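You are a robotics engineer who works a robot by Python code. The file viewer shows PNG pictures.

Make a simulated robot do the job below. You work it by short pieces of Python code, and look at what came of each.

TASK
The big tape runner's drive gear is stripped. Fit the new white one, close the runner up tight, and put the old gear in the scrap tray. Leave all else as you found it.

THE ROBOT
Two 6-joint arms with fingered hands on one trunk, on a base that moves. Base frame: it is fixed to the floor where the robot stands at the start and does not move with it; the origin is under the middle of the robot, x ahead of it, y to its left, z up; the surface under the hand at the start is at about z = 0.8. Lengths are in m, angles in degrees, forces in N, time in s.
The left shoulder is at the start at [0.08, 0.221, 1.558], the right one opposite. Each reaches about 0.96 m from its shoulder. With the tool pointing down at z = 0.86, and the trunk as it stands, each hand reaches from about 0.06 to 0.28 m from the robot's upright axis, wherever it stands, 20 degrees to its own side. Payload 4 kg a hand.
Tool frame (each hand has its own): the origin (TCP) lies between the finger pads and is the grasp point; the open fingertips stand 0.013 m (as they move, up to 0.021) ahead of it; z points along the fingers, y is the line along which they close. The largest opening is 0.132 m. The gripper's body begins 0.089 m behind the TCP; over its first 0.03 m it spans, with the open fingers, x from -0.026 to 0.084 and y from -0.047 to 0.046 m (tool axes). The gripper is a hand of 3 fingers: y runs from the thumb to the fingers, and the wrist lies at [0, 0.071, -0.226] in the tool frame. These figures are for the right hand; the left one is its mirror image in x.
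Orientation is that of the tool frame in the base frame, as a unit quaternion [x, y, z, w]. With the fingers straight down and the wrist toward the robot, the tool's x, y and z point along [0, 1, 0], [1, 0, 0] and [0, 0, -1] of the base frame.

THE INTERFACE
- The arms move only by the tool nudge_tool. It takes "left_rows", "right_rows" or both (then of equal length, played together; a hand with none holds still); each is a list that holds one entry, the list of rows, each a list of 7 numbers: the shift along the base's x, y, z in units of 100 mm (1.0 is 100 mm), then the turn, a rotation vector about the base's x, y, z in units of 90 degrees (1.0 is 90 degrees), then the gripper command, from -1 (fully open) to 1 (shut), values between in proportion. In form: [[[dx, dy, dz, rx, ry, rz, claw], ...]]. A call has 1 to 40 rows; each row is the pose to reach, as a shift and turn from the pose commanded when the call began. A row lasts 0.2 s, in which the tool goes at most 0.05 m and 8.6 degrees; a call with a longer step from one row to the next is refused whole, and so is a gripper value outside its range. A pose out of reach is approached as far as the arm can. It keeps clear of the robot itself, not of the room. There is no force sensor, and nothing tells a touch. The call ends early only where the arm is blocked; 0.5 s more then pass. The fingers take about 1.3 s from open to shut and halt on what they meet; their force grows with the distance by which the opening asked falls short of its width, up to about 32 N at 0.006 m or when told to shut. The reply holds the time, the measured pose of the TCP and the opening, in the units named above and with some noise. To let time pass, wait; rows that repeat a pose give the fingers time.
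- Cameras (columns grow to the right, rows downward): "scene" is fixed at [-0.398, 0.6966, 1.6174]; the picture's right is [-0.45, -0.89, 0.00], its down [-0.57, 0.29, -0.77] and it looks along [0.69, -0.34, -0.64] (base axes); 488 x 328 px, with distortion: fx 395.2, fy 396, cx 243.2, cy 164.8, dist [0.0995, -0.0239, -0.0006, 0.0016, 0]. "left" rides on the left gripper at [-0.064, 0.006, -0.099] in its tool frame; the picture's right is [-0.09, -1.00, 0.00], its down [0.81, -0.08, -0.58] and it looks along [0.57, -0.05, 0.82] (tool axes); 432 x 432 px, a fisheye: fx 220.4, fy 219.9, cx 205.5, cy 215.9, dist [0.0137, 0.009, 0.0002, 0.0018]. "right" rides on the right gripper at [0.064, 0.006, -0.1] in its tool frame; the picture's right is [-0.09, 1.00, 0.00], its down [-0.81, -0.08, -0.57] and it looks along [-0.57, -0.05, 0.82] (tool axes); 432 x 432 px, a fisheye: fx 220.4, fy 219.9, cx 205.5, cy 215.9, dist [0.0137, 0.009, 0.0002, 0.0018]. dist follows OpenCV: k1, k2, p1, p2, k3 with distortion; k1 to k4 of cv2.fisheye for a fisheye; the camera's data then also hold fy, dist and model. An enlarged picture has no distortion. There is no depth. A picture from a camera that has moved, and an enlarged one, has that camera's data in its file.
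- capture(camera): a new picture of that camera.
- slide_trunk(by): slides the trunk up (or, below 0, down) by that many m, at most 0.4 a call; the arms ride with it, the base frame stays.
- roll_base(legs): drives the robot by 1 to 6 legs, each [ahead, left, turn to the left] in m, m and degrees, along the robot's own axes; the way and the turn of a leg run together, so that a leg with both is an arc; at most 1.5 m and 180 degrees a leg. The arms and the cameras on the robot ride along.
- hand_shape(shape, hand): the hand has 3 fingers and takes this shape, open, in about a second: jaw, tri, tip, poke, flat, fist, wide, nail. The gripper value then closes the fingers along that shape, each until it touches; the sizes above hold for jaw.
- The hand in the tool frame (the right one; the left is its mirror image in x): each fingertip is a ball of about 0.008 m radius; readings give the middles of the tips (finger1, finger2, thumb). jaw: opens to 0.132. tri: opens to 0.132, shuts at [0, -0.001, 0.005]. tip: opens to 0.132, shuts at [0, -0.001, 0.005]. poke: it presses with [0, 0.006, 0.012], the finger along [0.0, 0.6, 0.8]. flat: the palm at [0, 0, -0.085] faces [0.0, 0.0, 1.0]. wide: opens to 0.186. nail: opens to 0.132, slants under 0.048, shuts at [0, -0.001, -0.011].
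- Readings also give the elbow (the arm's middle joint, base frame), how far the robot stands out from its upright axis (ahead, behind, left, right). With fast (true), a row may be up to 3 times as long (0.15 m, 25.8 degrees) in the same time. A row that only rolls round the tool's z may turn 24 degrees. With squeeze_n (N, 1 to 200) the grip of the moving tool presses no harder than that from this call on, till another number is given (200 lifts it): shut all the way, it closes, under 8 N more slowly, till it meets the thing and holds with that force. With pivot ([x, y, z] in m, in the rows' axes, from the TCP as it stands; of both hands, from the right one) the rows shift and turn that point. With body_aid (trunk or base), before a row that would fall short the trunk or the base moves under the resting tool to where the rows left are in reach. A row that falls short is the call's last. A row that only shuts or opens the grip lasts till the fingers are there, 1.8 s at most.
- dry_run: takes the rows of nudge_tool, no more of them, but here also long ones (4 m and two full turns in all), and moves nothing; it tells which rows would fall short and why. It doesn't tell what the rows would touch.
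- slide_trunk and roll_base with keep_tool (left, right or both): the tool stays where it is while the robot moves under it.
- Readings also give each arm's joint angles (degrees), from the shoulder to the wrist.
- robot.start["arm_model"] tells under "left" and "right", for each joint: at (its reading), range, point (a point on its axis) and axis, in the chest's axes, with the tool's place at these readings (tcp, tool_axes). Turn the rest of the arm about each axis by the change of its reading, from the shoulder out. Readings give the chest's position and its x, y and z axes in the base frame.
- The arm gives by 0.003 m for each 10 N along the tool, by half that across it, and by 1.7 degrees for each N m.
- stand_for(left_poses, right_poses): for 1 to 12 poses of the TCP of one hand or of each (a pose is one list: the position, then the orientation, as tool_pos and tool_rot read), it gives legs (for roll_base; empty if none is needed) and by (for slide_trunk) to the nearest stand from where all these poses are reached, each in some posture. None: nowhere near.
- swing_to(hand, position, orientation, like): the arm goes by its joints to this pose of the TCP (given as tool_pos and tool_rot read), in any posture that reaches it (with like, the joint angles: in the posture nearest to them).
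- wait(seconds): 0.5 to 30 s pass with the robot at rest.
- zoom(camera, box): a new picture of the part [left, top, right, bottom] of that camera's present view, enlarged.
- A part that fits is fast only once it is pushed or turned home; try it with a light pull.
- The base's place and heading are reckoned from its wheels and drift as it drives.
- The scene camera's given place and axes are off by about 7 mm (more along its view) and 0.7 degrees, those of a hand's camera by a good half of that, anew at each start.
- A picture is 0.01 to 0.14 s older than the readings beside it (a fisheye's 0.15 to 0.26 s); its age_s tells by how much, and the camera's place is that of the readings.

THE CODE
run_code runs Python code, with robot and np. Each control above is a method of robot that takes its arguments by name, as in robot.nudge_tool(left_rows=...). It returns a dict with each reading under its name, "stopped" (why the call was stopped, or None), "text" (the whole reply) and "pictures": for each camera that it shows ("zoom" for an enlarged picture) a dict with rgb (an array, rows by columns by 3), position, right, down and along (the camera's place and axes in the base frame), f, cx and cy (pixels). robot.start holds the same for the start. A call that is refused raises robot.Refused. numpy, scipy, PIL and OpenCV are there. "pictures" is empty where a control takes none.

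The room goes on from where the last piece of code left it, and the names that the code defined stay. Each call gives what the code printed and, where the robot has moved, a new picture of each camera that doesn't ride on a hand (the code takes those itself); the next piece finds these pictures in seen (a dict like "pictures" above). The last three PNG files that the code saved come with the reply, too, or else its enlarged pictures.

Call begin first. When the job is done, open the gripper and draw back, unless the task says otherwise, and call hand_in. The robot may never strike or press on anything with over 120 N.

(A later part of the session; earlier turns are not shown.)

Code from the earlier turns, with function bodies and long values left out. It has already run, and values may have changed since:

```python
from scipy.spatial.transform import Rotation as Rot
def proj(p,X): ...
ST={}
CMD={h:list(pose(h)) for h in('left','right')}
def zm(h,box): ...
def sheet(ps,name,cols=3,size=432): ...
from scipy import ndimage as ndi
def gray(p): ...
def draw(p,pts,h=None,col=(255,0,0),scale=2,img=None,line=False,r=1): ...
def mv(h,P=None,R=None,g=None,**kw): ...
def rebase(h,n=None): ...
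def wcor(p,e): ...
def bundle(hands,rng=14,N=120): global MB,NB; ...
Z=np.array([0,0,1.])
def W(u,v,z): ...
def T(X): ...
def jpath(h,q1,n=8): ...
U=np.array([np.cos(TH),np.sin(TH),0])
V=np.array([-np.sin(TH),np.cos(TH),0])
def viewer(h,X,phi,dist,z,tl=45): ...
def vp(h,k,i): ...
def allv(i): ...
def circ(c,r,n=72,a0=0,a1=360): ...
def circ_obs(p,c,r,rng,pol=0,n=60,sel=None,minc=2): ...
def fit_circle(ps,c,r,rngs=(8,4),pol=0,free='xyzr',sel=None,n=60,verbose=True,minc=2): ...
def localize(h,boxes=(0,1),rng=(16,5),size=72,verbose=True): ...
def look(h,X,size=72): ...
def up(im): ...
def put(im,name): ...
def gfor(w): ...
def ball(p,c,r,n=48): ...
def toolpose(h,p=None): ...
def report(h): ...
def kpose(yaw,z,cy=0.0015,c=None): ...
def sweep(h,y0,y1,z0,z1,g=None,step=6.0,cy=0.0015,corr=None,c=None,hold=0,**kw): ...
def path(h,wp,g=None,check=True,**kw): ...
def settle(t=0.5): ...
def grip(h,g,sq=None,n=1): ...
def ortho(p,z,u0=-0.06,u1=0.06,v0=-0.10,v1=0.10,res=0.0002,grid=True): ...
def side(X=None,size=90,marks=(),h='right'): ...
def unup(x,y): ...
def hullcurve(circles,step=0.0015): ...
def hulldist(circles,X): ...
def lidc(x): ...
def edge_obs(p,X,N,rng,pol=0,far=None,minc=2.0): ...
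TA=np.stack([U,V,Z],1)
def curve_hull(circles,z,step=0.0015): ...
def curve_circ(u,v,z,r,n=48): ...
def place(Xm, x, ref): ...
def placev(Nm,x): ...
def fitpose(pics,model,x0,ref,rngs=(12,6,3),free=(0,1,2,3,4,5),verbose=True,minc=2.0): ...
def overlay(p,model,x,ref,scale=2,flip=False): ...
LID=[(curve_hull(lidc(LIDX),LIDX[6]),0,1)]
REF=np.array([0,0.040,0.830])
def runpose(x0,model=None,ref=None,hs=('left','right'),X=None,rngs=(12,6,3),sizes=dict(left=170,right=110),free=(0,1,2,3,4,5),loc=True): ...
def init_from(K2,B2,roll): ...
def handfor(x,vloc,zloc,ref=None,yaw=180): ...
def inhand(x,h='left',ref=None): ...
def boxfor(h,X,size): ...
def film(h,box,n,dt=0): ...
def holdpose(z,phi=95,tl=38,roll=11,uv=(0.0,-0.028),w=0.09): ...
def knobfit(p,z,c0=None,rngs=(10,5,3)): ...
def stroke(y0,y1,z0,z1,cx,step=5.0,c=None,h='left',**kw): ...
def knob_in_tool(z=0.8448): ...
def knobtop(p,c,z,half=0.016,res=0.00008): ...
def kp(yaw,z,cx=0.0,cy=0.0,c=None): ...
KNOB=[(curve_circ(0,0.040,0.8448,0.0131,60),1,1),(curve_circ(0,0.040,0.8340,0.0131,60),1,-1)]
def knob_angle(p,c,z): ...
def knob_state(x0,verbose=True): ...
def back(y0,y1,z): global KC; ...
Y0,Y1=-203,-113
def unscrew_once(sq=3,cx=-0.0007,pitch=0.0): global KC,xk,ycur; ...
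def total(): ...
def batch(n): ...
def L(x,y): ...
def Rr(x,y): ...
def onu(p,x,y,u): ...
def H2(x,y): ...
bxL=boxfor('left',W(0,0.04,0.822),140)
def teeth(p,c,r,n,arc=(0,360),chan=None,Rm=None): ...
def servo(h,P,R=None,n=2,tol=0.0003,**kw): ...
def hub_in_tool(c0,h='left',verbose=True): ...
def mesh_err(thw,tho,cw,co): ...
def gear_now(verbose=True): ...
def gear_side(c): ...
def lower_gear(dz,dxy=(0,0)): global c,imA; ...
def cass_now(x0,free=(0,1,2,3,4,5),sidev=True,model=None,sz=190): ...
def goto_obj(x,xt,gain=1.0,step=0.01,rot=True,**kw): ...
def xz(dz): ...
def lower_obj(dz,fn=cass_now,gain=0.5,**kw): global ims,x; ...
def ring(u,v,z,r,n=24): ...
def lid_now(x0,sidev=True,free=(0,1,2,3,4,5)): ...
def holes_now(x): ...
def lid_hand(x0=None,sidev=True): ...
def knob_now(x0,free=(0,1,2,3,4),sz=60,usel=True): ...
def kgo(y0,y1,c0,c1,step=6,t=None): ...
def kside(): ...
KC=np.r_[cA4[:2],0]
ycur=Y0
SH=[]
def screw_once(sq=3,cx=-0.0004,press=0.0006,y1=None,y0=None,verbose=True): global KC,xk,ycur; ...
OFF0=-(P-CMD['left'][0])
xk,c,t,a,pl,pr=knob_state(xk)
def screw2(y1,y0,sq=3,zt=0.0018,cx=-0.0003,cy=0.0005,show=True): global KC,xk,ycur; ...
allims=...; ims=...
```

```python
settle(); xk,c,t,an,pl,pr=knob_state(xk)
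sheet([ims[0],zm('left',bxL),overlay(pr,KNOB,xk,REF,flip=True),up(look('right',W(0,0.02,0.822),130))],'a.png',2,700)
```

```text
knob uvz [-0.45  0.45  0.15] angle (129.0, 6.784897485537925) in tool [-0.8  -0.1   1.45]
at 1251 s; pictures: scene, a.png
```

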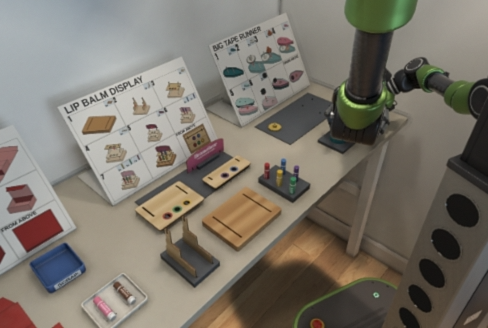

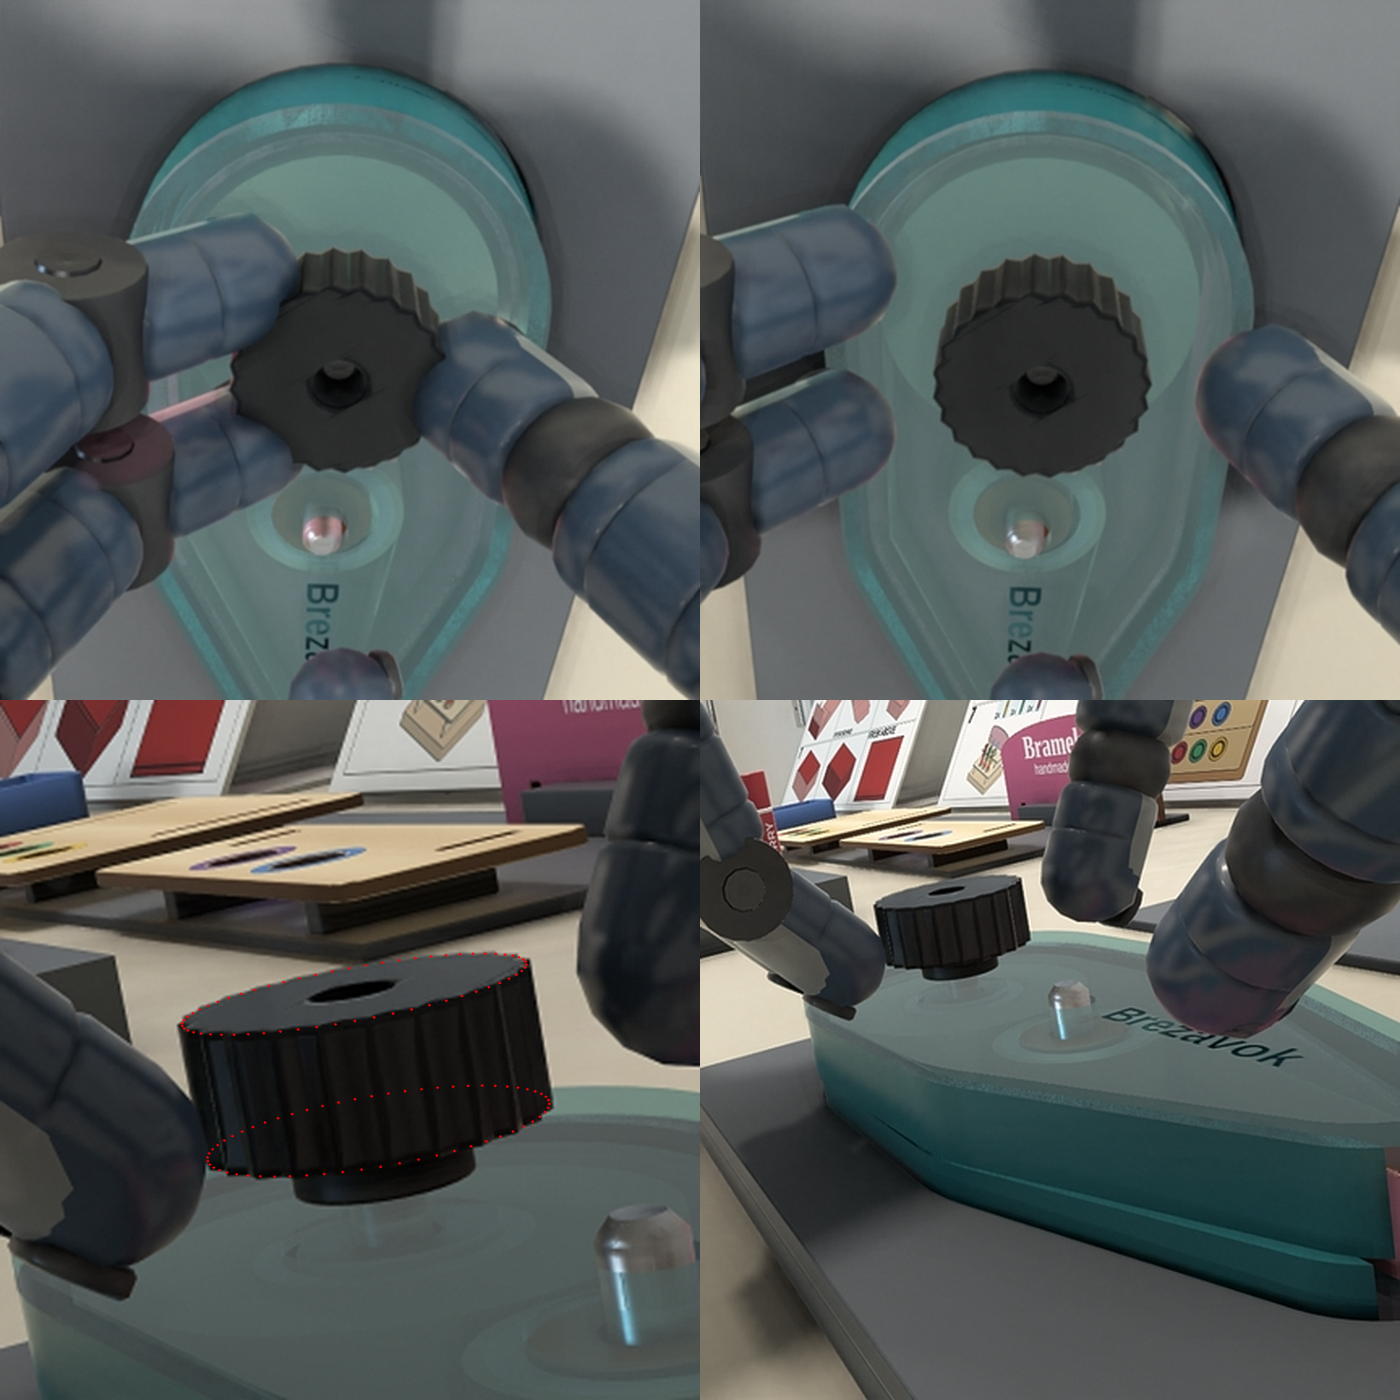

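```python
mv('left',CMD['left'][0]+Z*0.035,step=0.01,quiet=True); settle()
localize('left'); localize('right')
def seam_pics():
    return [up(look('right',W(-0.011,-0.048,0.817),45)),up(look('right',W(-0.024,0.0,0.817),45)),up(look('right',W(-0.028,0.04,0.817),45))]
pl=look('left',W(0,0.01,0.8302),150); pr=look('right',W(-0.005,0.0,0.825),190)
xr=fitpose([pl,pr],LID,np.array([0,0.0005,0,0,0,0.01]),REF,rngs=(6,4,3),free=(0,1,2,5))
sheet(seam_pics()+[overlay(pl,LID,xr,REF),overlay(pr,LID,xr,REF,flip=True),look('left',W(0,0.06,0.818),90)],'a.png',3,600)
```

```text
loc left edges 17 e [ 0.59  0.09  0.21  1.54 -1.31 -0.52] med mrad 0.16
loc right edges 8 e [ 0.21  0.36  0.67 -2.3   0.26 -1.86] med mrad 0.18
pose shift mm [-1.05  0.2  -0.16] rot deg [0.  0.  2.8] n 136 med 0.025
at 1257 s; pictures: scene, a.png
```

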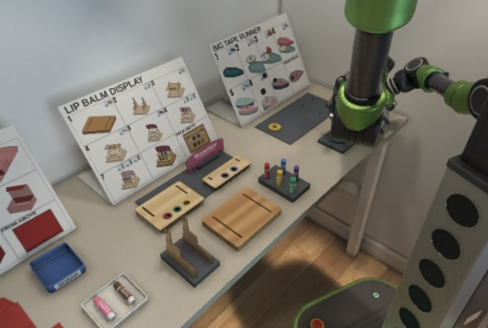

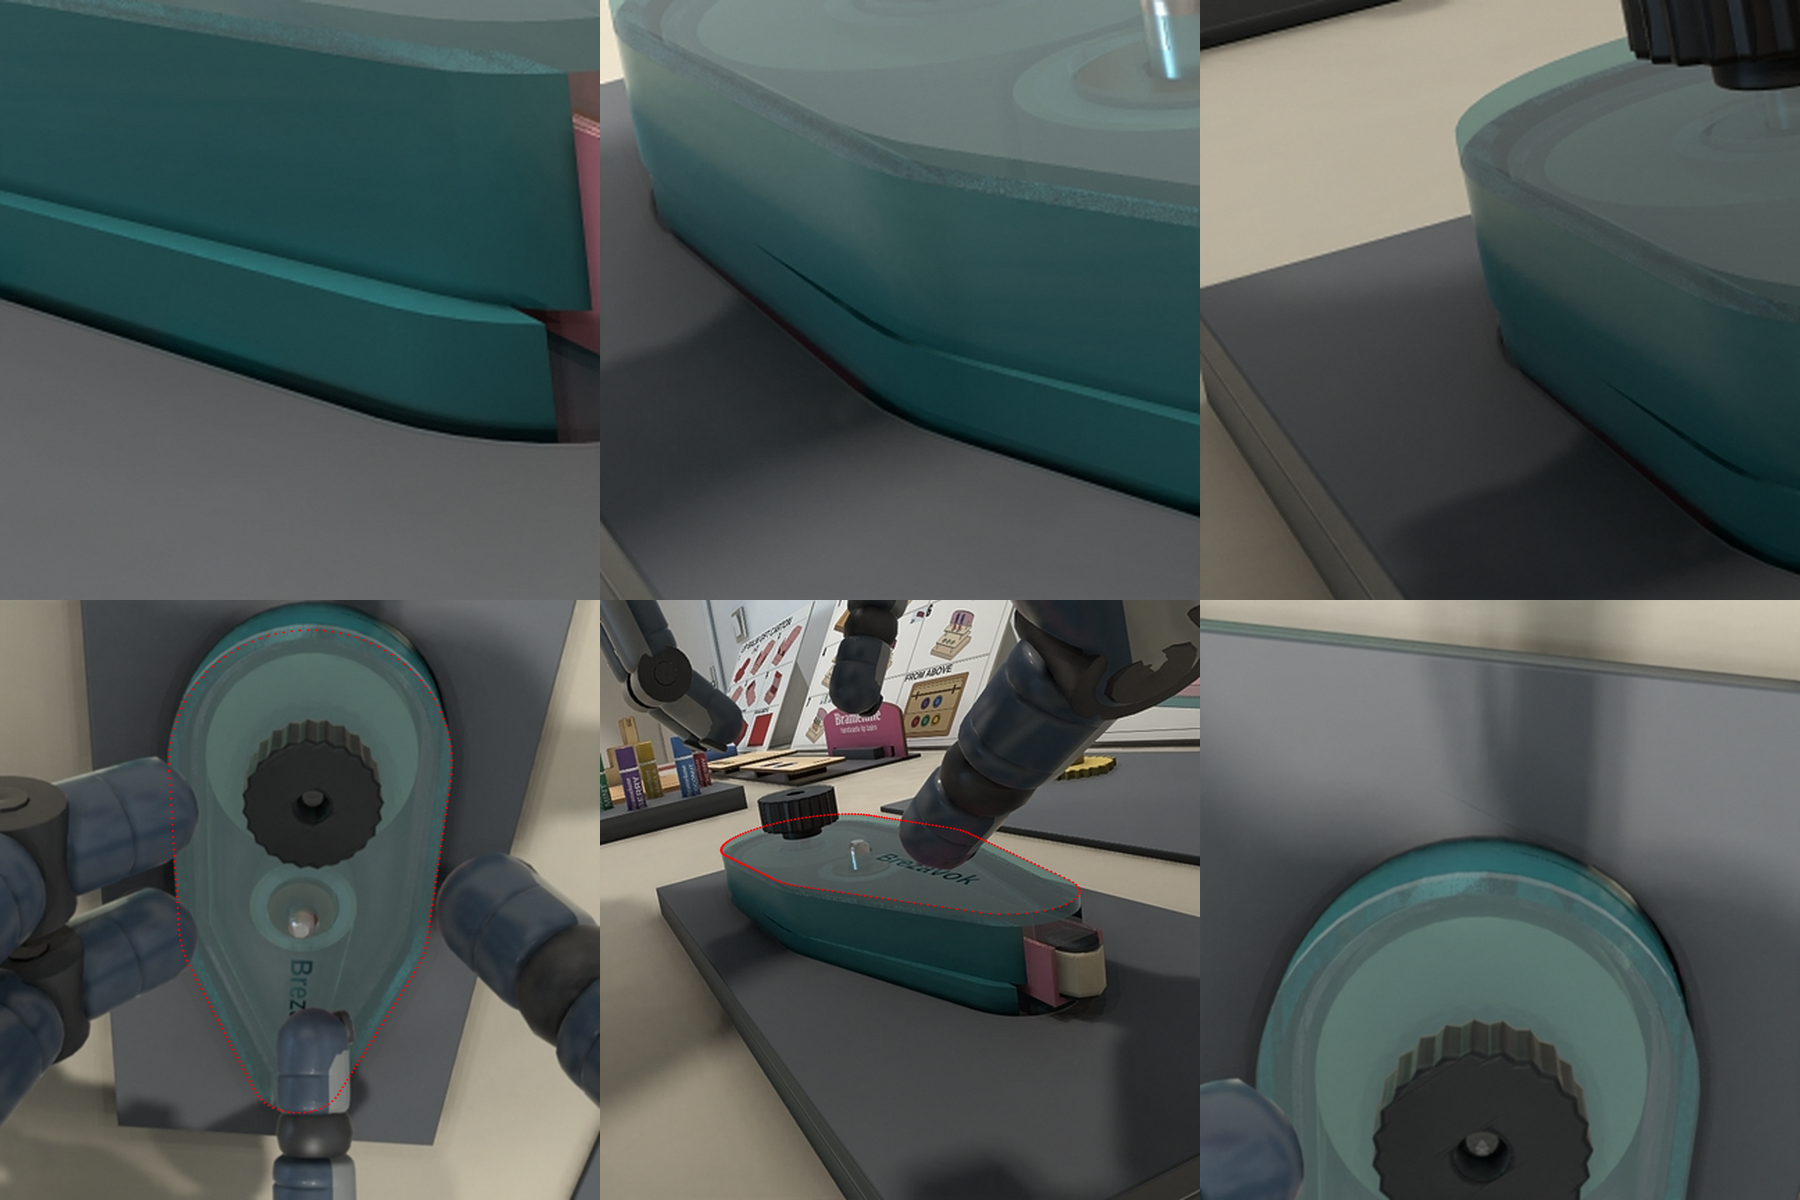

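```python
def lid_vs_base(xr,cBp=None,show=True):
    localize('left',verbose=False); localize('right',verbose=False)
    pl=look('left',W(0,0.01,0.8302),150); pr=look('right',W(-0.005,0.0,0.825),190)
    xr=fitpose([pl,pr],LID,xr,REF,rngs=(8,4,3),free=(0,1,2,5),verbose=False)
    ck0=place(np.array([[0,0.04,0.8448]]),xk,REF)[0]
    pk=look('left',ck0,40); ck,rk=fit_circle([pk],ck0,0.0034,rngs=(12,6,3),free='xy',verbose=False)
    cb0=W(0,0.0038,0.833) if cBp is None else cBp
    pb=look('left',cb0,24); g=np.asarray(pb['rgb']).astype(float)
    cb,rb=fit_circle([pb],cb0,0.00124,rngs=(14,7,4),free='xy',verbose=False)
    hA=place(np.array([[0.00015,0.0399,0.8302]]),xr,REF)[0]; hB=place(np.array([[0.00015,0.0035,0.8302]]),xr,REF)[0]
    d=T(ck)-T(cb); yb=np.degrees(np.arctan2(-d[0],d[1]))
    print('lid',(xr[:3]*1000).round(2),'yaw',np.degrees(xr[5]).round(2),'| A',(T(ck)*1000).round(2)[:2],'B',(T(cb)*1000).round(2)[:2],'base yaw',round(yb,2),'| hole-post A',((hA-ck)@TA*1000).round(2)[:2],'B',((hB-cb)@TA*1000).round(2)[:2])
    ib=draw(pb,circ(cb,0.00124),line=True); ib=draw(pb,circ(hB,0.0035),img=ib,line=True,col=(0,255,0))
    return xr,cb,[overlay(pl,LID,xr,REF),ib,up(look('right',W(-0.011,-0.048,0.817),45))]
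xr,cb,ims=lid_vs_base(xr)
sheet(ims,'a.png',3,600)
```

```text
lid [-1.04  0.23 -0.17] yaw 2.79 | A [-0.45 40.4 ] B [-0.35  3.34] base yaw 0.16 | hole-post A [-0.43 -0.26] B [1.24 0.43]
at 1257 s; pictures: a.png
```

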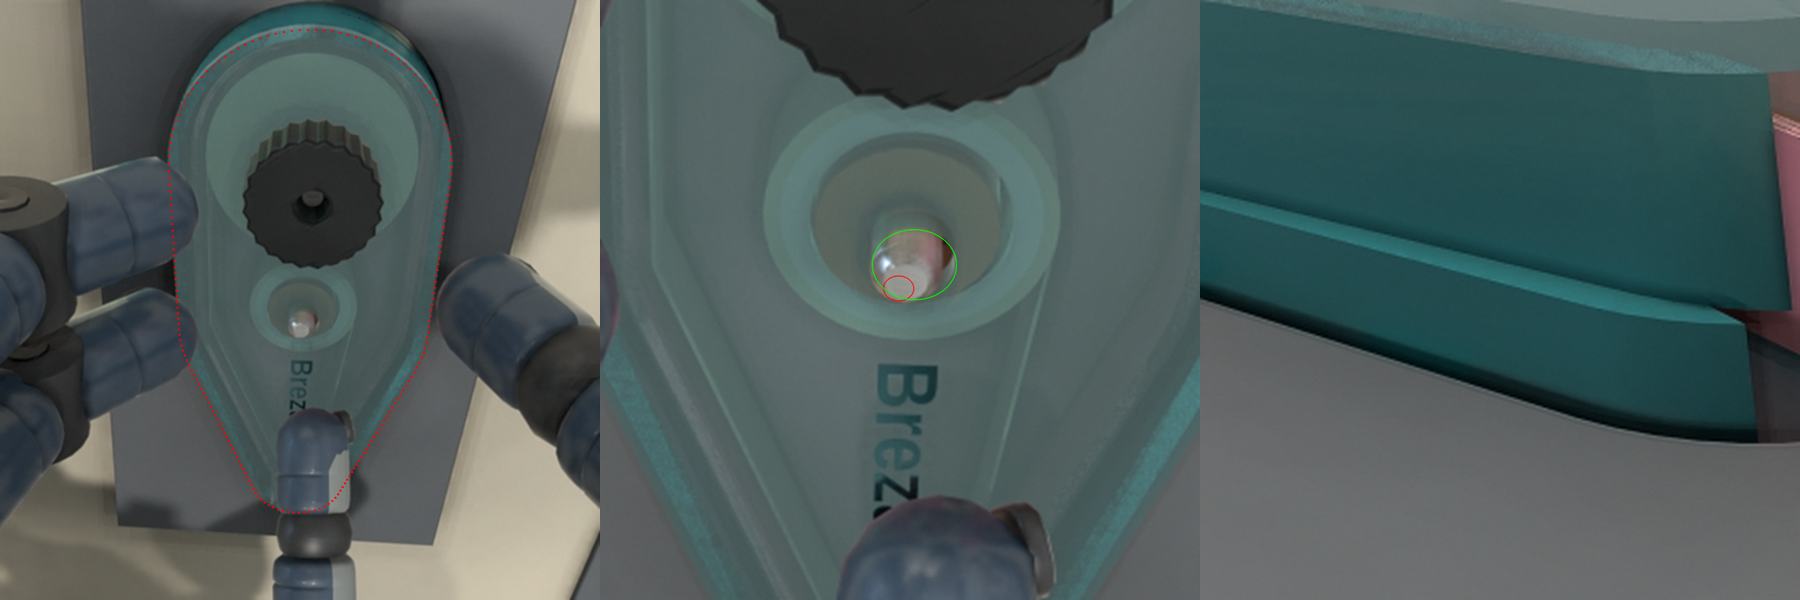

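```python
def postB(cb0):
    pb=look('left',cb0,24); best=None
    for du in (-0.0007,0,0.0007):
        for dv in (-0.0006,0.0006):
            c_,r_=fit_circle([pb],cb0+U*du+V*dv,0.0017,rngs=(7,4),free='xy',pol=-1,verbose=False)
            g=np.asarray(pb['rgb']).astype(float).mean(2); f=lambda r:ndi.map_coordinates(g,proj(pb,circ(c_,r)).T[::-1],order=1)
            s=np.minimum(np.abs(f(0.0015)-f(0.0019)),12).mean()-f(0.0013).std()
            if best is None or s>best[0]: best=(s,c_)
    return best[1],pb
def lid_vs_base(xr,cb0):
    localize('left',verbose=False); localize('right',verbose=False)
    pl=look('left',W(0,0.01,0.8302),150); pr=look('right',W(-0.005,0.0,0.825),190)
    xr=fitpose([pl,pr],LID,xr,REF,rngs=(8,4,3),free=(0,1,2,5),verbose=False)
    ck0=place(np.array([[0,0.04,0.8448]]),xk,REF)[0]
    pk=look('left',ck0,40); ck,rk=fit_circle([pk],ck0,0.0034,rngs=(12,6,3),free='xy',verbose=False)
    cb,pb=postB(cb0)
    hA=place(np.array([[0.00015,0.0399,0.8302]]),xr,REF)[0]; hB=place(np.array([[0.00015,0.0035,0.8302]]),xr,REF)[0]
    d=T(ck)-T(cb); yb=np.degrees(np.arctan2(-d[0],d[1]))
    print('lid',(xr[:3]*1000).round(2),'yaw',np.degrees(xr[5]).round(2),'| A',(T(ck)*1000).round(2)[:2],'B',(T(cb)*1000).round(2)[:2],'base yaw',round(yb,2),'| hole-post A',((hA-ck)@TA*1000).round(2)[:2],'B',((hB-cb)@TA*1000).round(2)[:2])
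    ib=draw(pb,circ(cb,0.0017),line=True); ib=draw(pb,circ(hB,0.0035),img=ib,line=True,col=(0,255,0))
    return xr,cb,[overlay(pl,LID,xr,REF),ib,up(look('right',W(-0.011,-0.048,0.817),45))]
cb=W(0.00025,0.0039,0.833); allims=[]
for k in range(2):
    mv('right',CMD['right'][0]-U*0.0015,step=0.0005,quiet=True,check=False); settle()
    xr,cb,ims=lid_vs_base(xr,cb); allims+=ims
sheet(allims,'a.png',3,600)
```

```text
lid [-1.15  0.63 -0.29] yaw 3.37 | A [-0.54 40.23] B [0.13 3.72] base yaw 1.04 | hole-post A [-0.46  0.31] B [1.02 0.48]
lid [-1.15  0.78 -0.29] yaw 3.25 | A [-0.52 40.3 ] B [0.03 3.76] base yaw 0.86 | hole-post A [-0.48  0.39] B [1.03 0.59]
at 1260 s; pictures: scene, a.png
```

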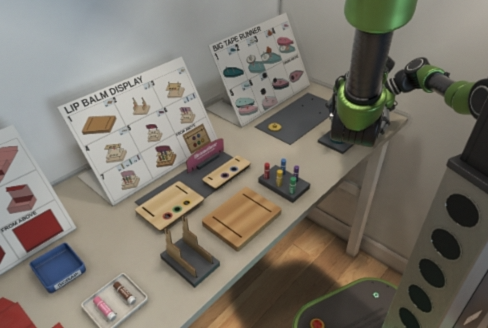

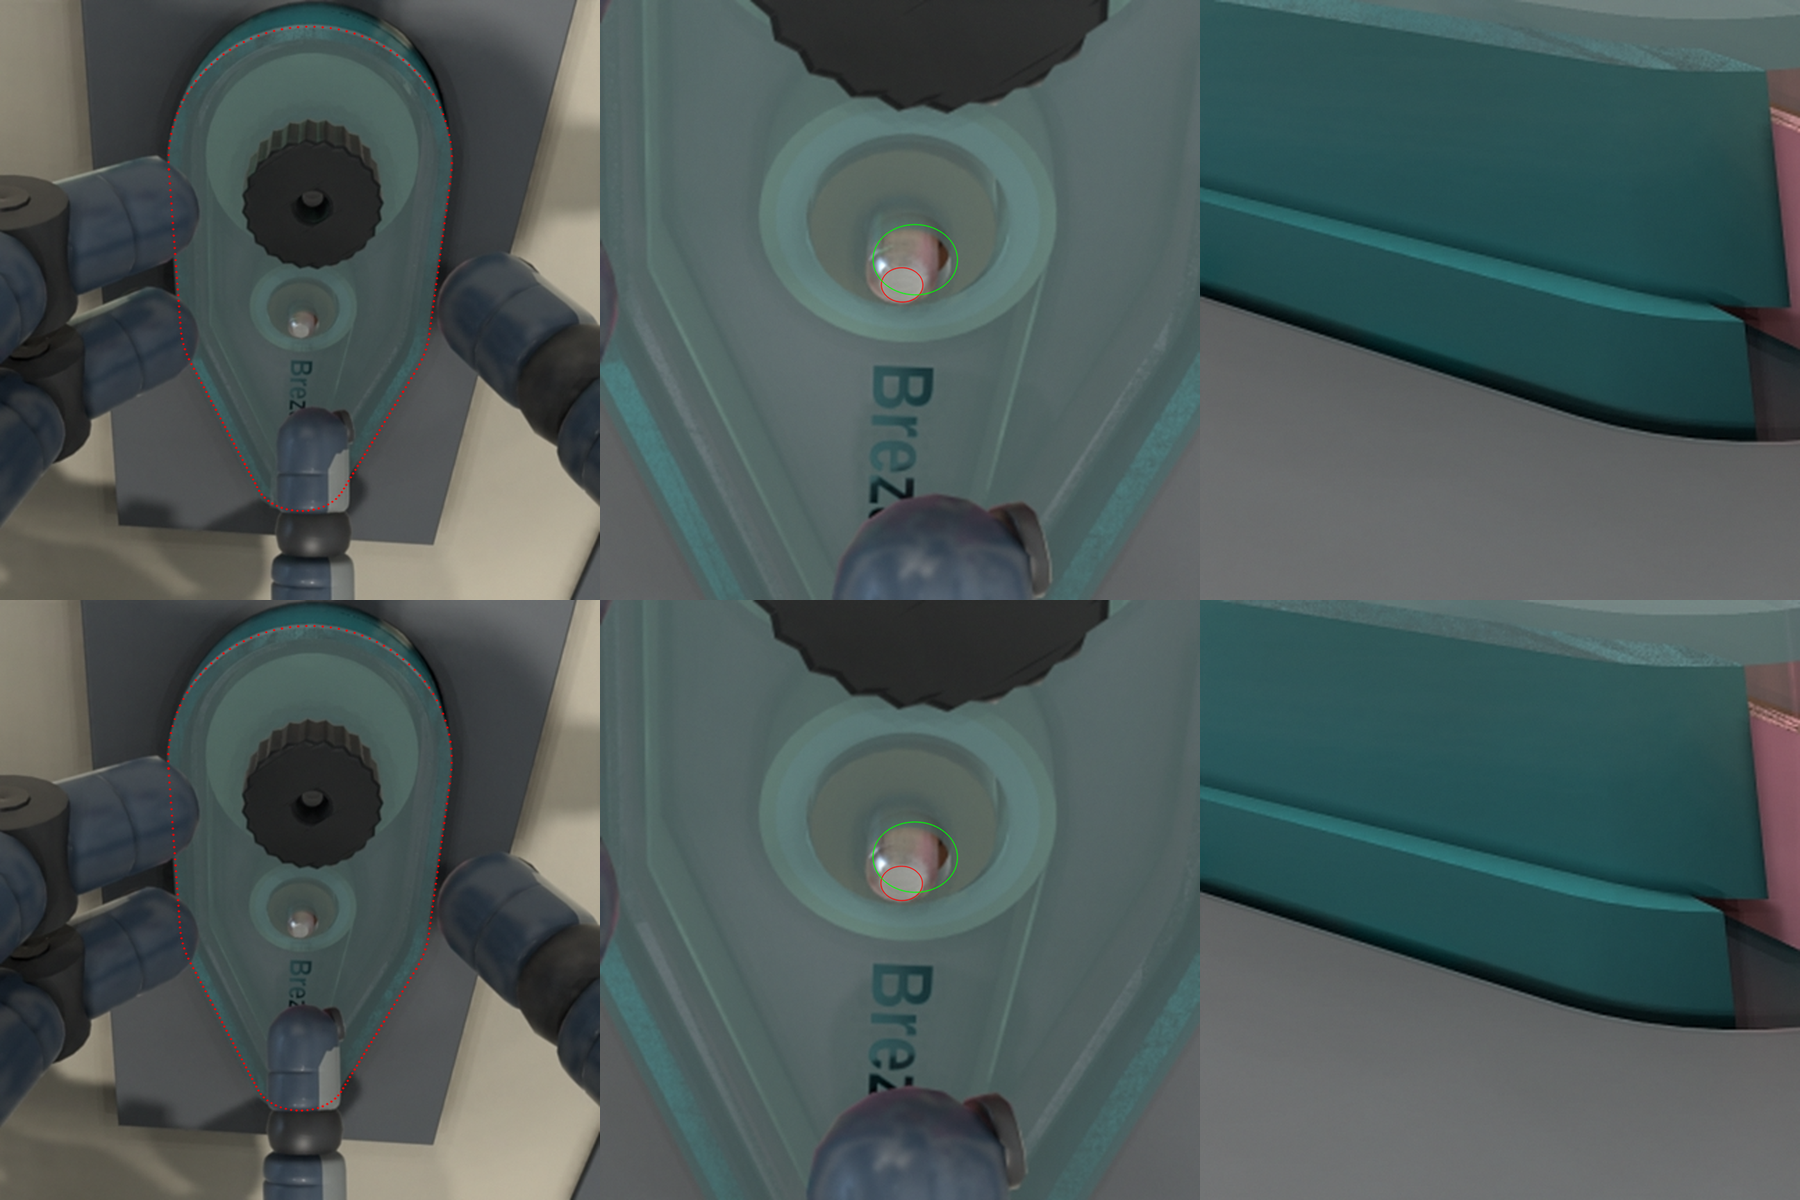

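```python
def herr(y): return np.interp(y,[-203,-160,-113],[0.3,0.9,1.6])*0.001*U+np.interp(y,[-203,-160,-113],[0.65,0.1,0.0])*0.001*V
def turn(y1,y0,sq=3,zt=0.0015,cx=-0.0001,cy=0.0006,wmin=0.0150,look_after=True):
    global xk,KC,ycur
    KC=np.r_[place(np.array([[0,0.04,0.8448]]),xk,REF)[0][:2],0]; ztop=0.8448+xk[2]
    z=ztop+zt-0.0022
    if ycur!=y1: back(ycur,y1,z)
    for tries in range(2):
        for i in range(4):
            localize('left',verbose=False); P,R=toolpose('left'); t=R.inv().apply(KC+[0,0,ztop]-P); e=t-[cx,cy,zt]
            if np.abs(e).max()<0.00045 or i==3: break
            mv('left',CMD['left'][0]+0.75*R.apply(e),n=1,quiet=True,check=False); settle()
        P0,R0=CMD['left']; err=P-P0
        grip('left',1,sq); w0=ST['left_grip_width']; a=zm('left',bxL)
        if w0>=wmin: break
        print('deep grip'); grip('left',gfor(0.038)); settle()
    else: ycur=y1; return [a]
    n=int(np.ceil(abs(y1-y0)/5)); wp=[]; e1=np.r_[herr(y0)[:2],err[2]]
    for i in range(1,n+1):
        Rz=Rot.from_euler('z',(y0-y1)*i/n,degrees=True); f=i/n*abs(y1-y0)/90
        Pt=KC+Rz.apply(P-KC)+Z*0.00015*f*np.sign(y0-y1)
        wp.append((Pt-(err*(1-f)+e1*f),Rz*R0))
    path('left',wp)
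    print('  start in tool',(t*1000).round(1),'end',ST['left_grip_width'],ST['left_fingertips']); e=zm('left',bxL)
    grip('left',gfor(0.038)); ycur=y0; settle()
    xk,c,t,an,pl,pr=knob_state(xk); SH.append((xk.copy(),an))
    return [e,overlay(pr,KNOB,xk,REF,flip=True),knobtop(pl,c,c[2])]
KC=np.r_[place(np.array([[0,0.04,0.8448]]),xk,REF)[0][:2],0]
stroke(ycur,Y0,CMD['left'][0][2],CMD['left'][0][2],0.0,step=8); ycur=Y0
mv('left',*kp(Y0,0.8445),step=0.008,quiet=True); settle()
ims=turn(Y0,-140,sq=4)
ims+=turn(Y0,-125,sq=3)
sheet(ims,'a.png',3,600)
```

```text
left grip 0.0108 [[-0.0121, 0.0158, 0.0058], [0.0119, 0.0137, 0.0077], [0.0, -0.0177, 0.0055]] None
deep grip
left grip 0.0379 [[-0.0119, 0.027, 0.0052], [0.0119, 0.0274, 0.0062], [0.0, -0.0279, 0.0036]] None
left grip 0.0171 [[-0.0118, 0.0172, 0.0046], [0.0119, 0.0169, 0.0053], [0.0002, -0.0185, 0.0043]] None
  start in tool [-0.   0.9  1.9] end 0.0175 [[-0.0123, 0.0155, 0.0045], [0.0121, 0.0152, 0.0043], [-0.0002, -0.0184, 0.0042]]
left grip 0.0369 [[-0.0126, 0.0265, 0.0047], [0.0131, 0.0263, 0.0039], [0.0001, -0.0278, 0.0046]] None
knob uvz [-0.74 -0.04  0.13] angle (130.0, 4.989522608665088) in tool [0.22 0.73 2.19]
left grip 0.0206 [[-0.0119, 0.0181, 0.0048], [0.0122, 0.0165, 0.0053], [0.0002, -0.0175, 0.0047]] None
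  start in tool [-0.8  0.1  1.6] end 0.0191 [[-0.0119, 0.0181, 0.0048], [0.0122, 0.0165, 0.0053], [0.0002, -0.0175, 0.0047]]
left grip 0.0384 [[-0.0123, 0.0275, 0.0041], [0.0116, 0.0271, 0.0052], [0.0, -0.0279, 0.0036]] None
knob uvz [-0.69  0.21  0.09] angle (131.0, 4.296260485148526) in tool [-0.78 -0.93  1.55]
at 1292 s; pictures: scene, a.png
```

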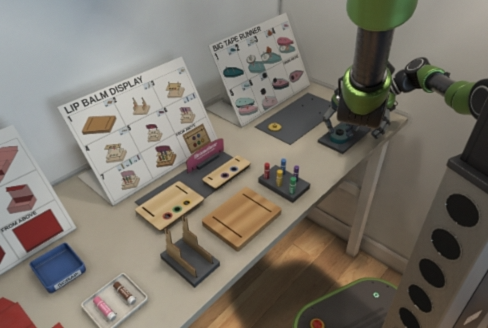

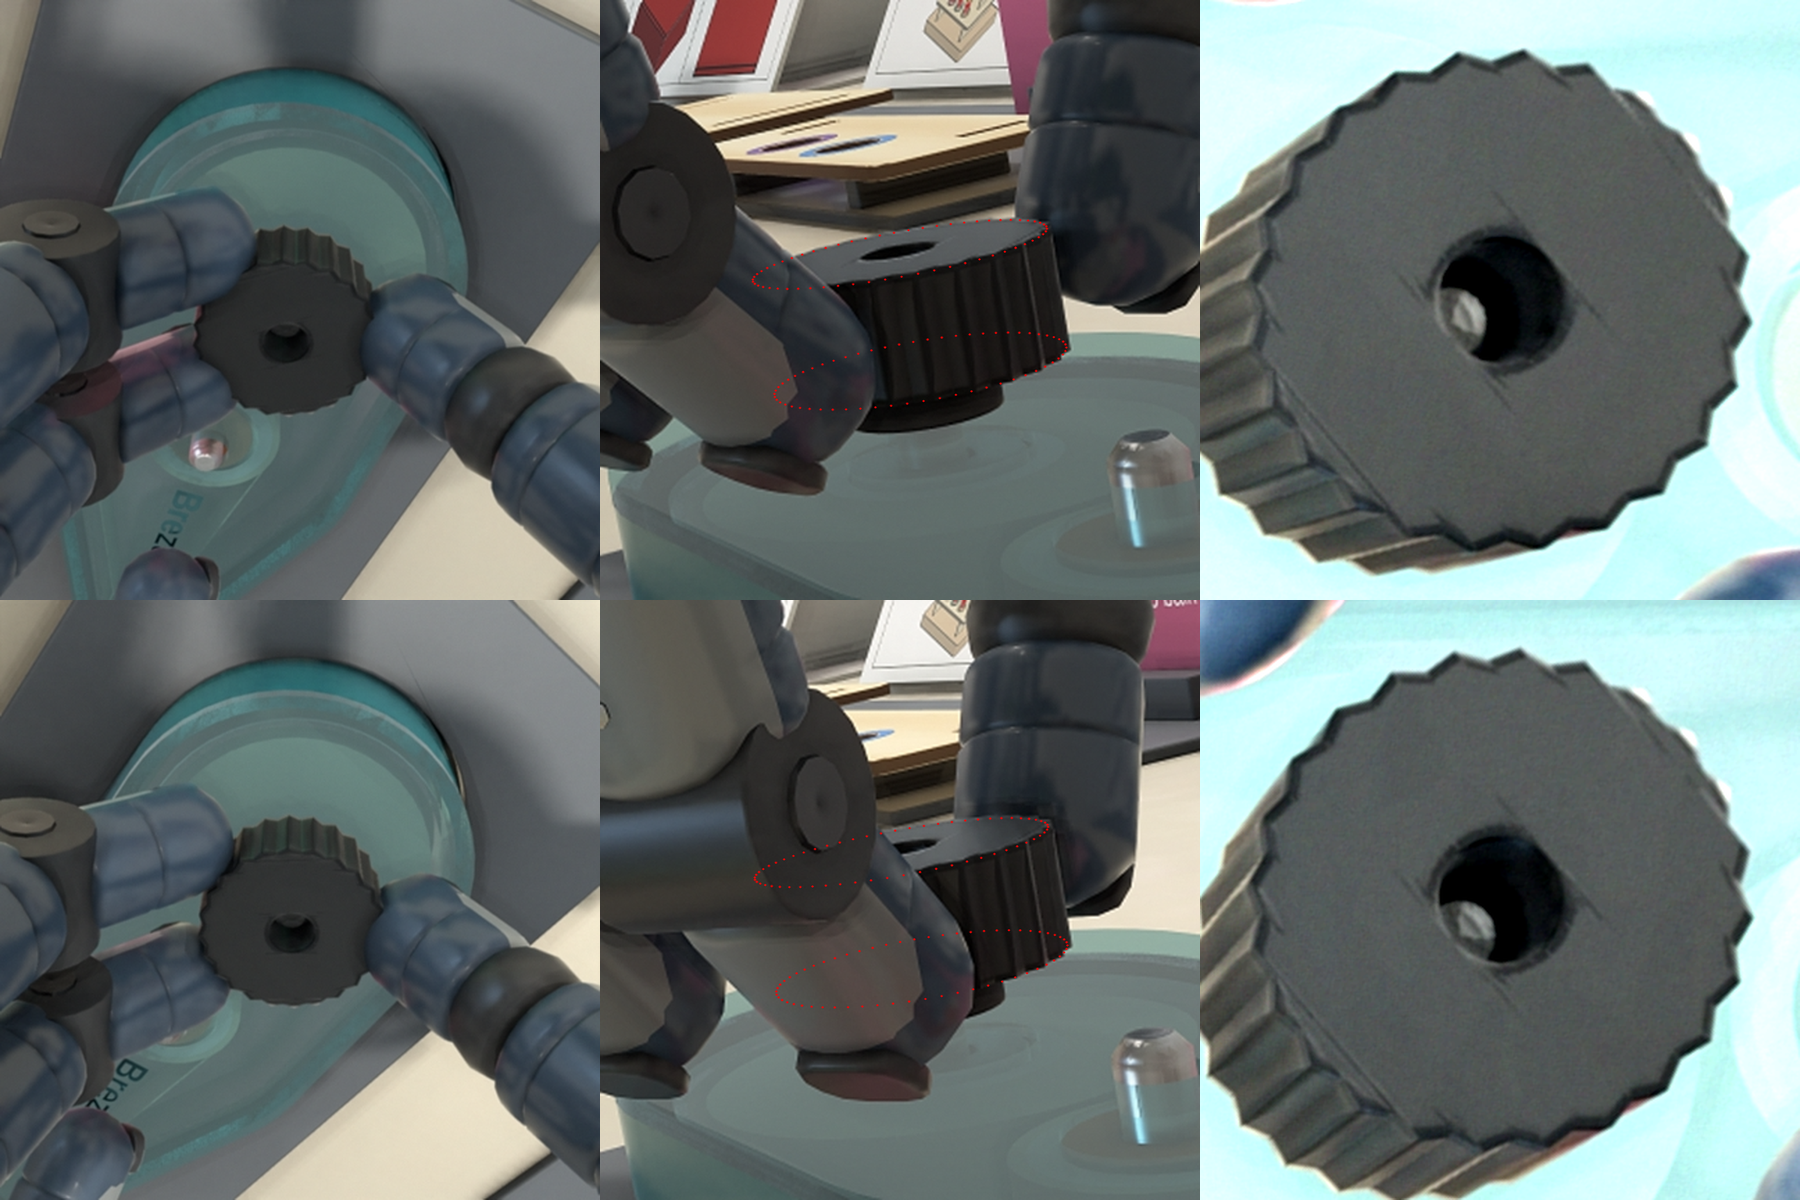

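```python
ims=turn(Y0,-160,sq=6,zt=0.0016,wmin=0.012)
sheet(ims,'a.png',3,600)
```

```text
left grip 0.0204 [[-0.0119, 0.0176, 0.0054], [0.0131, 0.015, 0.0049], [-0.0001, -0.0175, 0.0029]] None
  start in tool [-0.2  0.4  2. ] end 0.0144 [[-0.0117, 0.0151, 0.0047], [0.0119, 0.0109, 0.005], [-0.0003, -0.0165, 0.0027]]
left grip 0.0363 [[-0.0125, 0.0272, 0.0048], [0.0121, 0.0263, 0.0045], [0.0008, -0.0282, 0.0042]] None
knob uvz [-0.52  0.41  0.18] angle (158.0, 6.277965109161618) in tool [ 0.1  -0.12  1.92]
at 1306 s; pictures: scene, a.png
```

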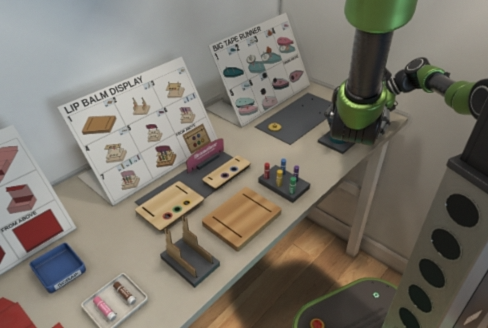

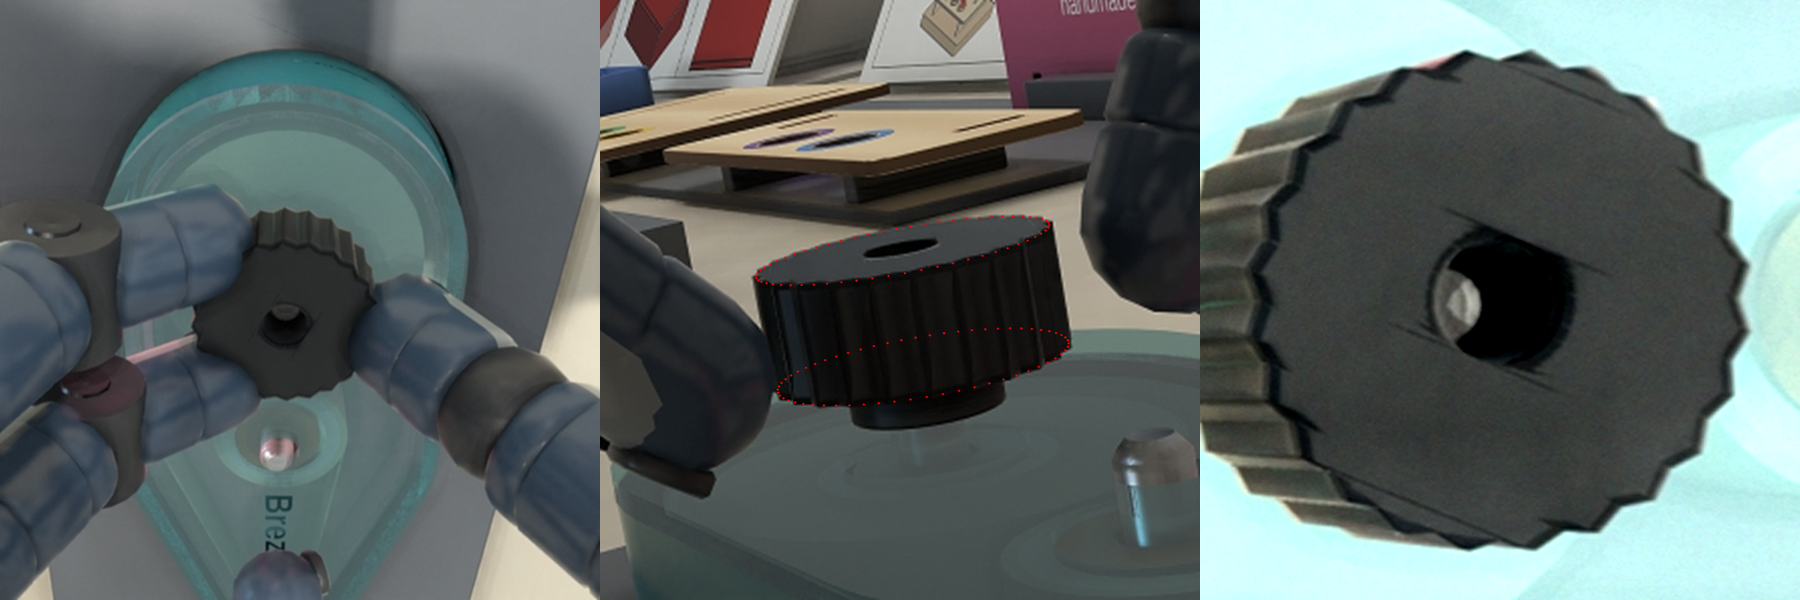

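```python
cum=158.0
def track():
    global cum
    d=((SH[-1][1]-cum+60)%180)-60 if DIRN>0 else -(((cum-SH[-1][1]+60)%180)-60)
    cum+=d; print('   turned',d,'cumulative',cum)
    return d
DIRN=1
ims=turn(Y0,-150,sq=5,zt=0.0016,wmin=0.012); track()
ims+=turn(Y0,-130,sq=3.5,zt=0.0016,wmin=0.012); track()
sheet(ims,'a.png',3,600)
```

```text
left grip 0.0083 [[-0.0117, 0.0151, 0.0066], [0.0125, 0.0137, 0.0064], [-0.0008, -0.0183, 0.0062]] None
deep grip
left grip 0.0386 [[-0.0122, 0.0274, 0.0052], [0.0113, 0.0268, 0.0048], [-0.0002, -0.0282, 0.0041]] None
left grip 0.0142 [[-0.0116, 0.014, 0.0066], [0.0121, 0.0111, 0.007], [-0.0008, -0.0228, 0.0043]] None
  start in tool [-0.   0.4  1.4] end 0.0113 [[-0.012, 0.0118, 0.0047], [0.0119, 0.0062, 0.0059], [0.0, -0.0194, 0.0036]]
left grip 0.0389 [[-0.0121, 0.0271, 0.0052], [0.0119, 0.0275, 0.0054], [-0.0006, -0.0281, 0.0043]] None
knob uvz [-0.47  0.24  0.12] angle (21.0, 7.85466509625269) in tool [-0.31 -0.25  1.55]
   turned 43.0 cumulative 201.0
left grip 0.0165 [[-0.012, 0.0157, 0.0053], [0.0122, 0.0164, 0.0054], [-0.0004, -0.0184, 0.0041]] None
  start in tool [-0.2  0.5  2.3] end 0.0093 [[-0.0115, 0.0113, 0.006], [0.0123, 0.0068, 0.0055], [-0.0007, -0.017, 0.0044]]
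left grip 0.039 [[-0.0116, 0.027, 0.0047], [0.0122, 0.028, 0.0051], [-0.0001, -0.0276, 0.0038]] None
knob uvz [0.19 0.57 0.19] angle (100.0, 5.14282087412129) in tool [-0.49 -0.69  2.21]
   turned 79.0 cumulative 280.0
at 1340 s; pictures: scene, a.png
```

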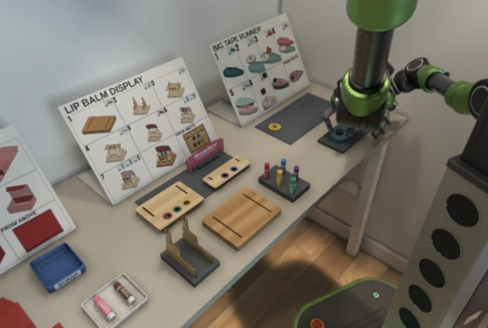

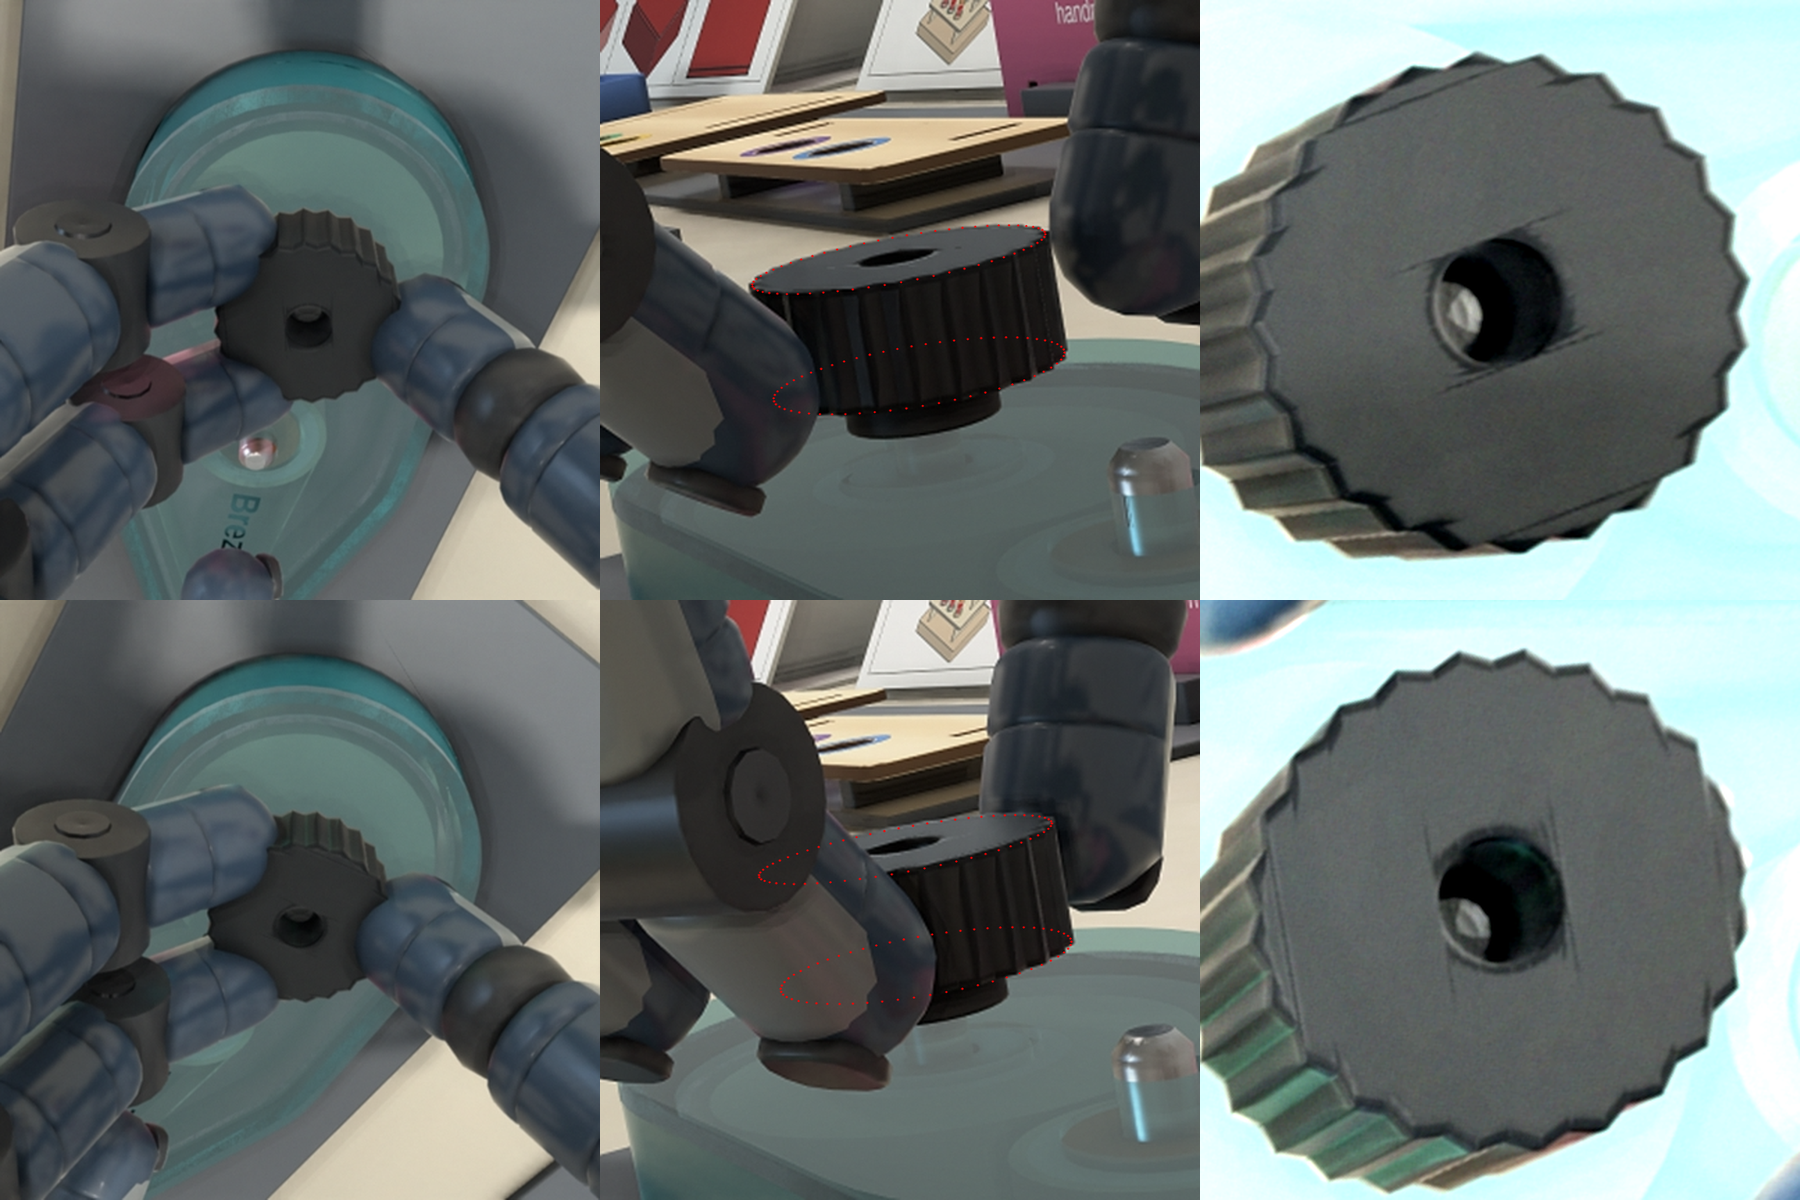

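```python
KC=np.r_[place(np.array([[0,0.04,0.8448]]),xk,REF)[0][:2],0]
mv('left',CMD['left'][0]+Z*0.02,step=0.008,quiet=True)
mv('left',*kp(-160,0.8795),quiet=True); ycur=-160; settle()
xr,cb,ims=lid_vs_base(xr,cb); allims=ims[1:]
for k in range(2):
    mv('right',CMD['right'][0]+Z*0.004,step=0.001,quiet=True,check=False); settle(); report('right')
    xr,cb,ims=lid_vs_base(xr,cb); allims+=ims[1:]
sheet([allims[i] for i in (0,2,4,1,3,5)],'a.png',3,600)
```

```text
lid [-0.46  1.18 -0.34] yaw 2.72 | A [ 0.12 40.45] B [0.48 4.03] base yaw 0.56 | hole-post A [-0.43  0.63] B [0.94 0.7 ]
right seen uvz [-52.02 -19.28 849.42] seen-cmd mm (uvz) [ 2.28 -4.22  4.25] rot [ 0.39 -1.53 -0.09]
lid [-0.45  0.31 -0.01] yaw 2.13 | A [ 0.09 40.46] B [0.45 4.07] base yaw 0.57 | hole-post A [-0.39 -0.24] B [ 0.6  -0.22]
right seen uvz [-54.54 -16.82 853.36] seen-cmd mm (uvz) [-0.24 -1.77  4.2 ] rot [ 0.15 -0.64 -0.07]
lid [-0.48  0.45 -0.07] yaw 2.0 | A [ 0.02 40.48] B [0.31 4.03] base yaw 0.46 | hole-post A [-0.34 -0.12] B [ 0.64 -0.05]
at 1347 s; pictures: scene, a.png
```

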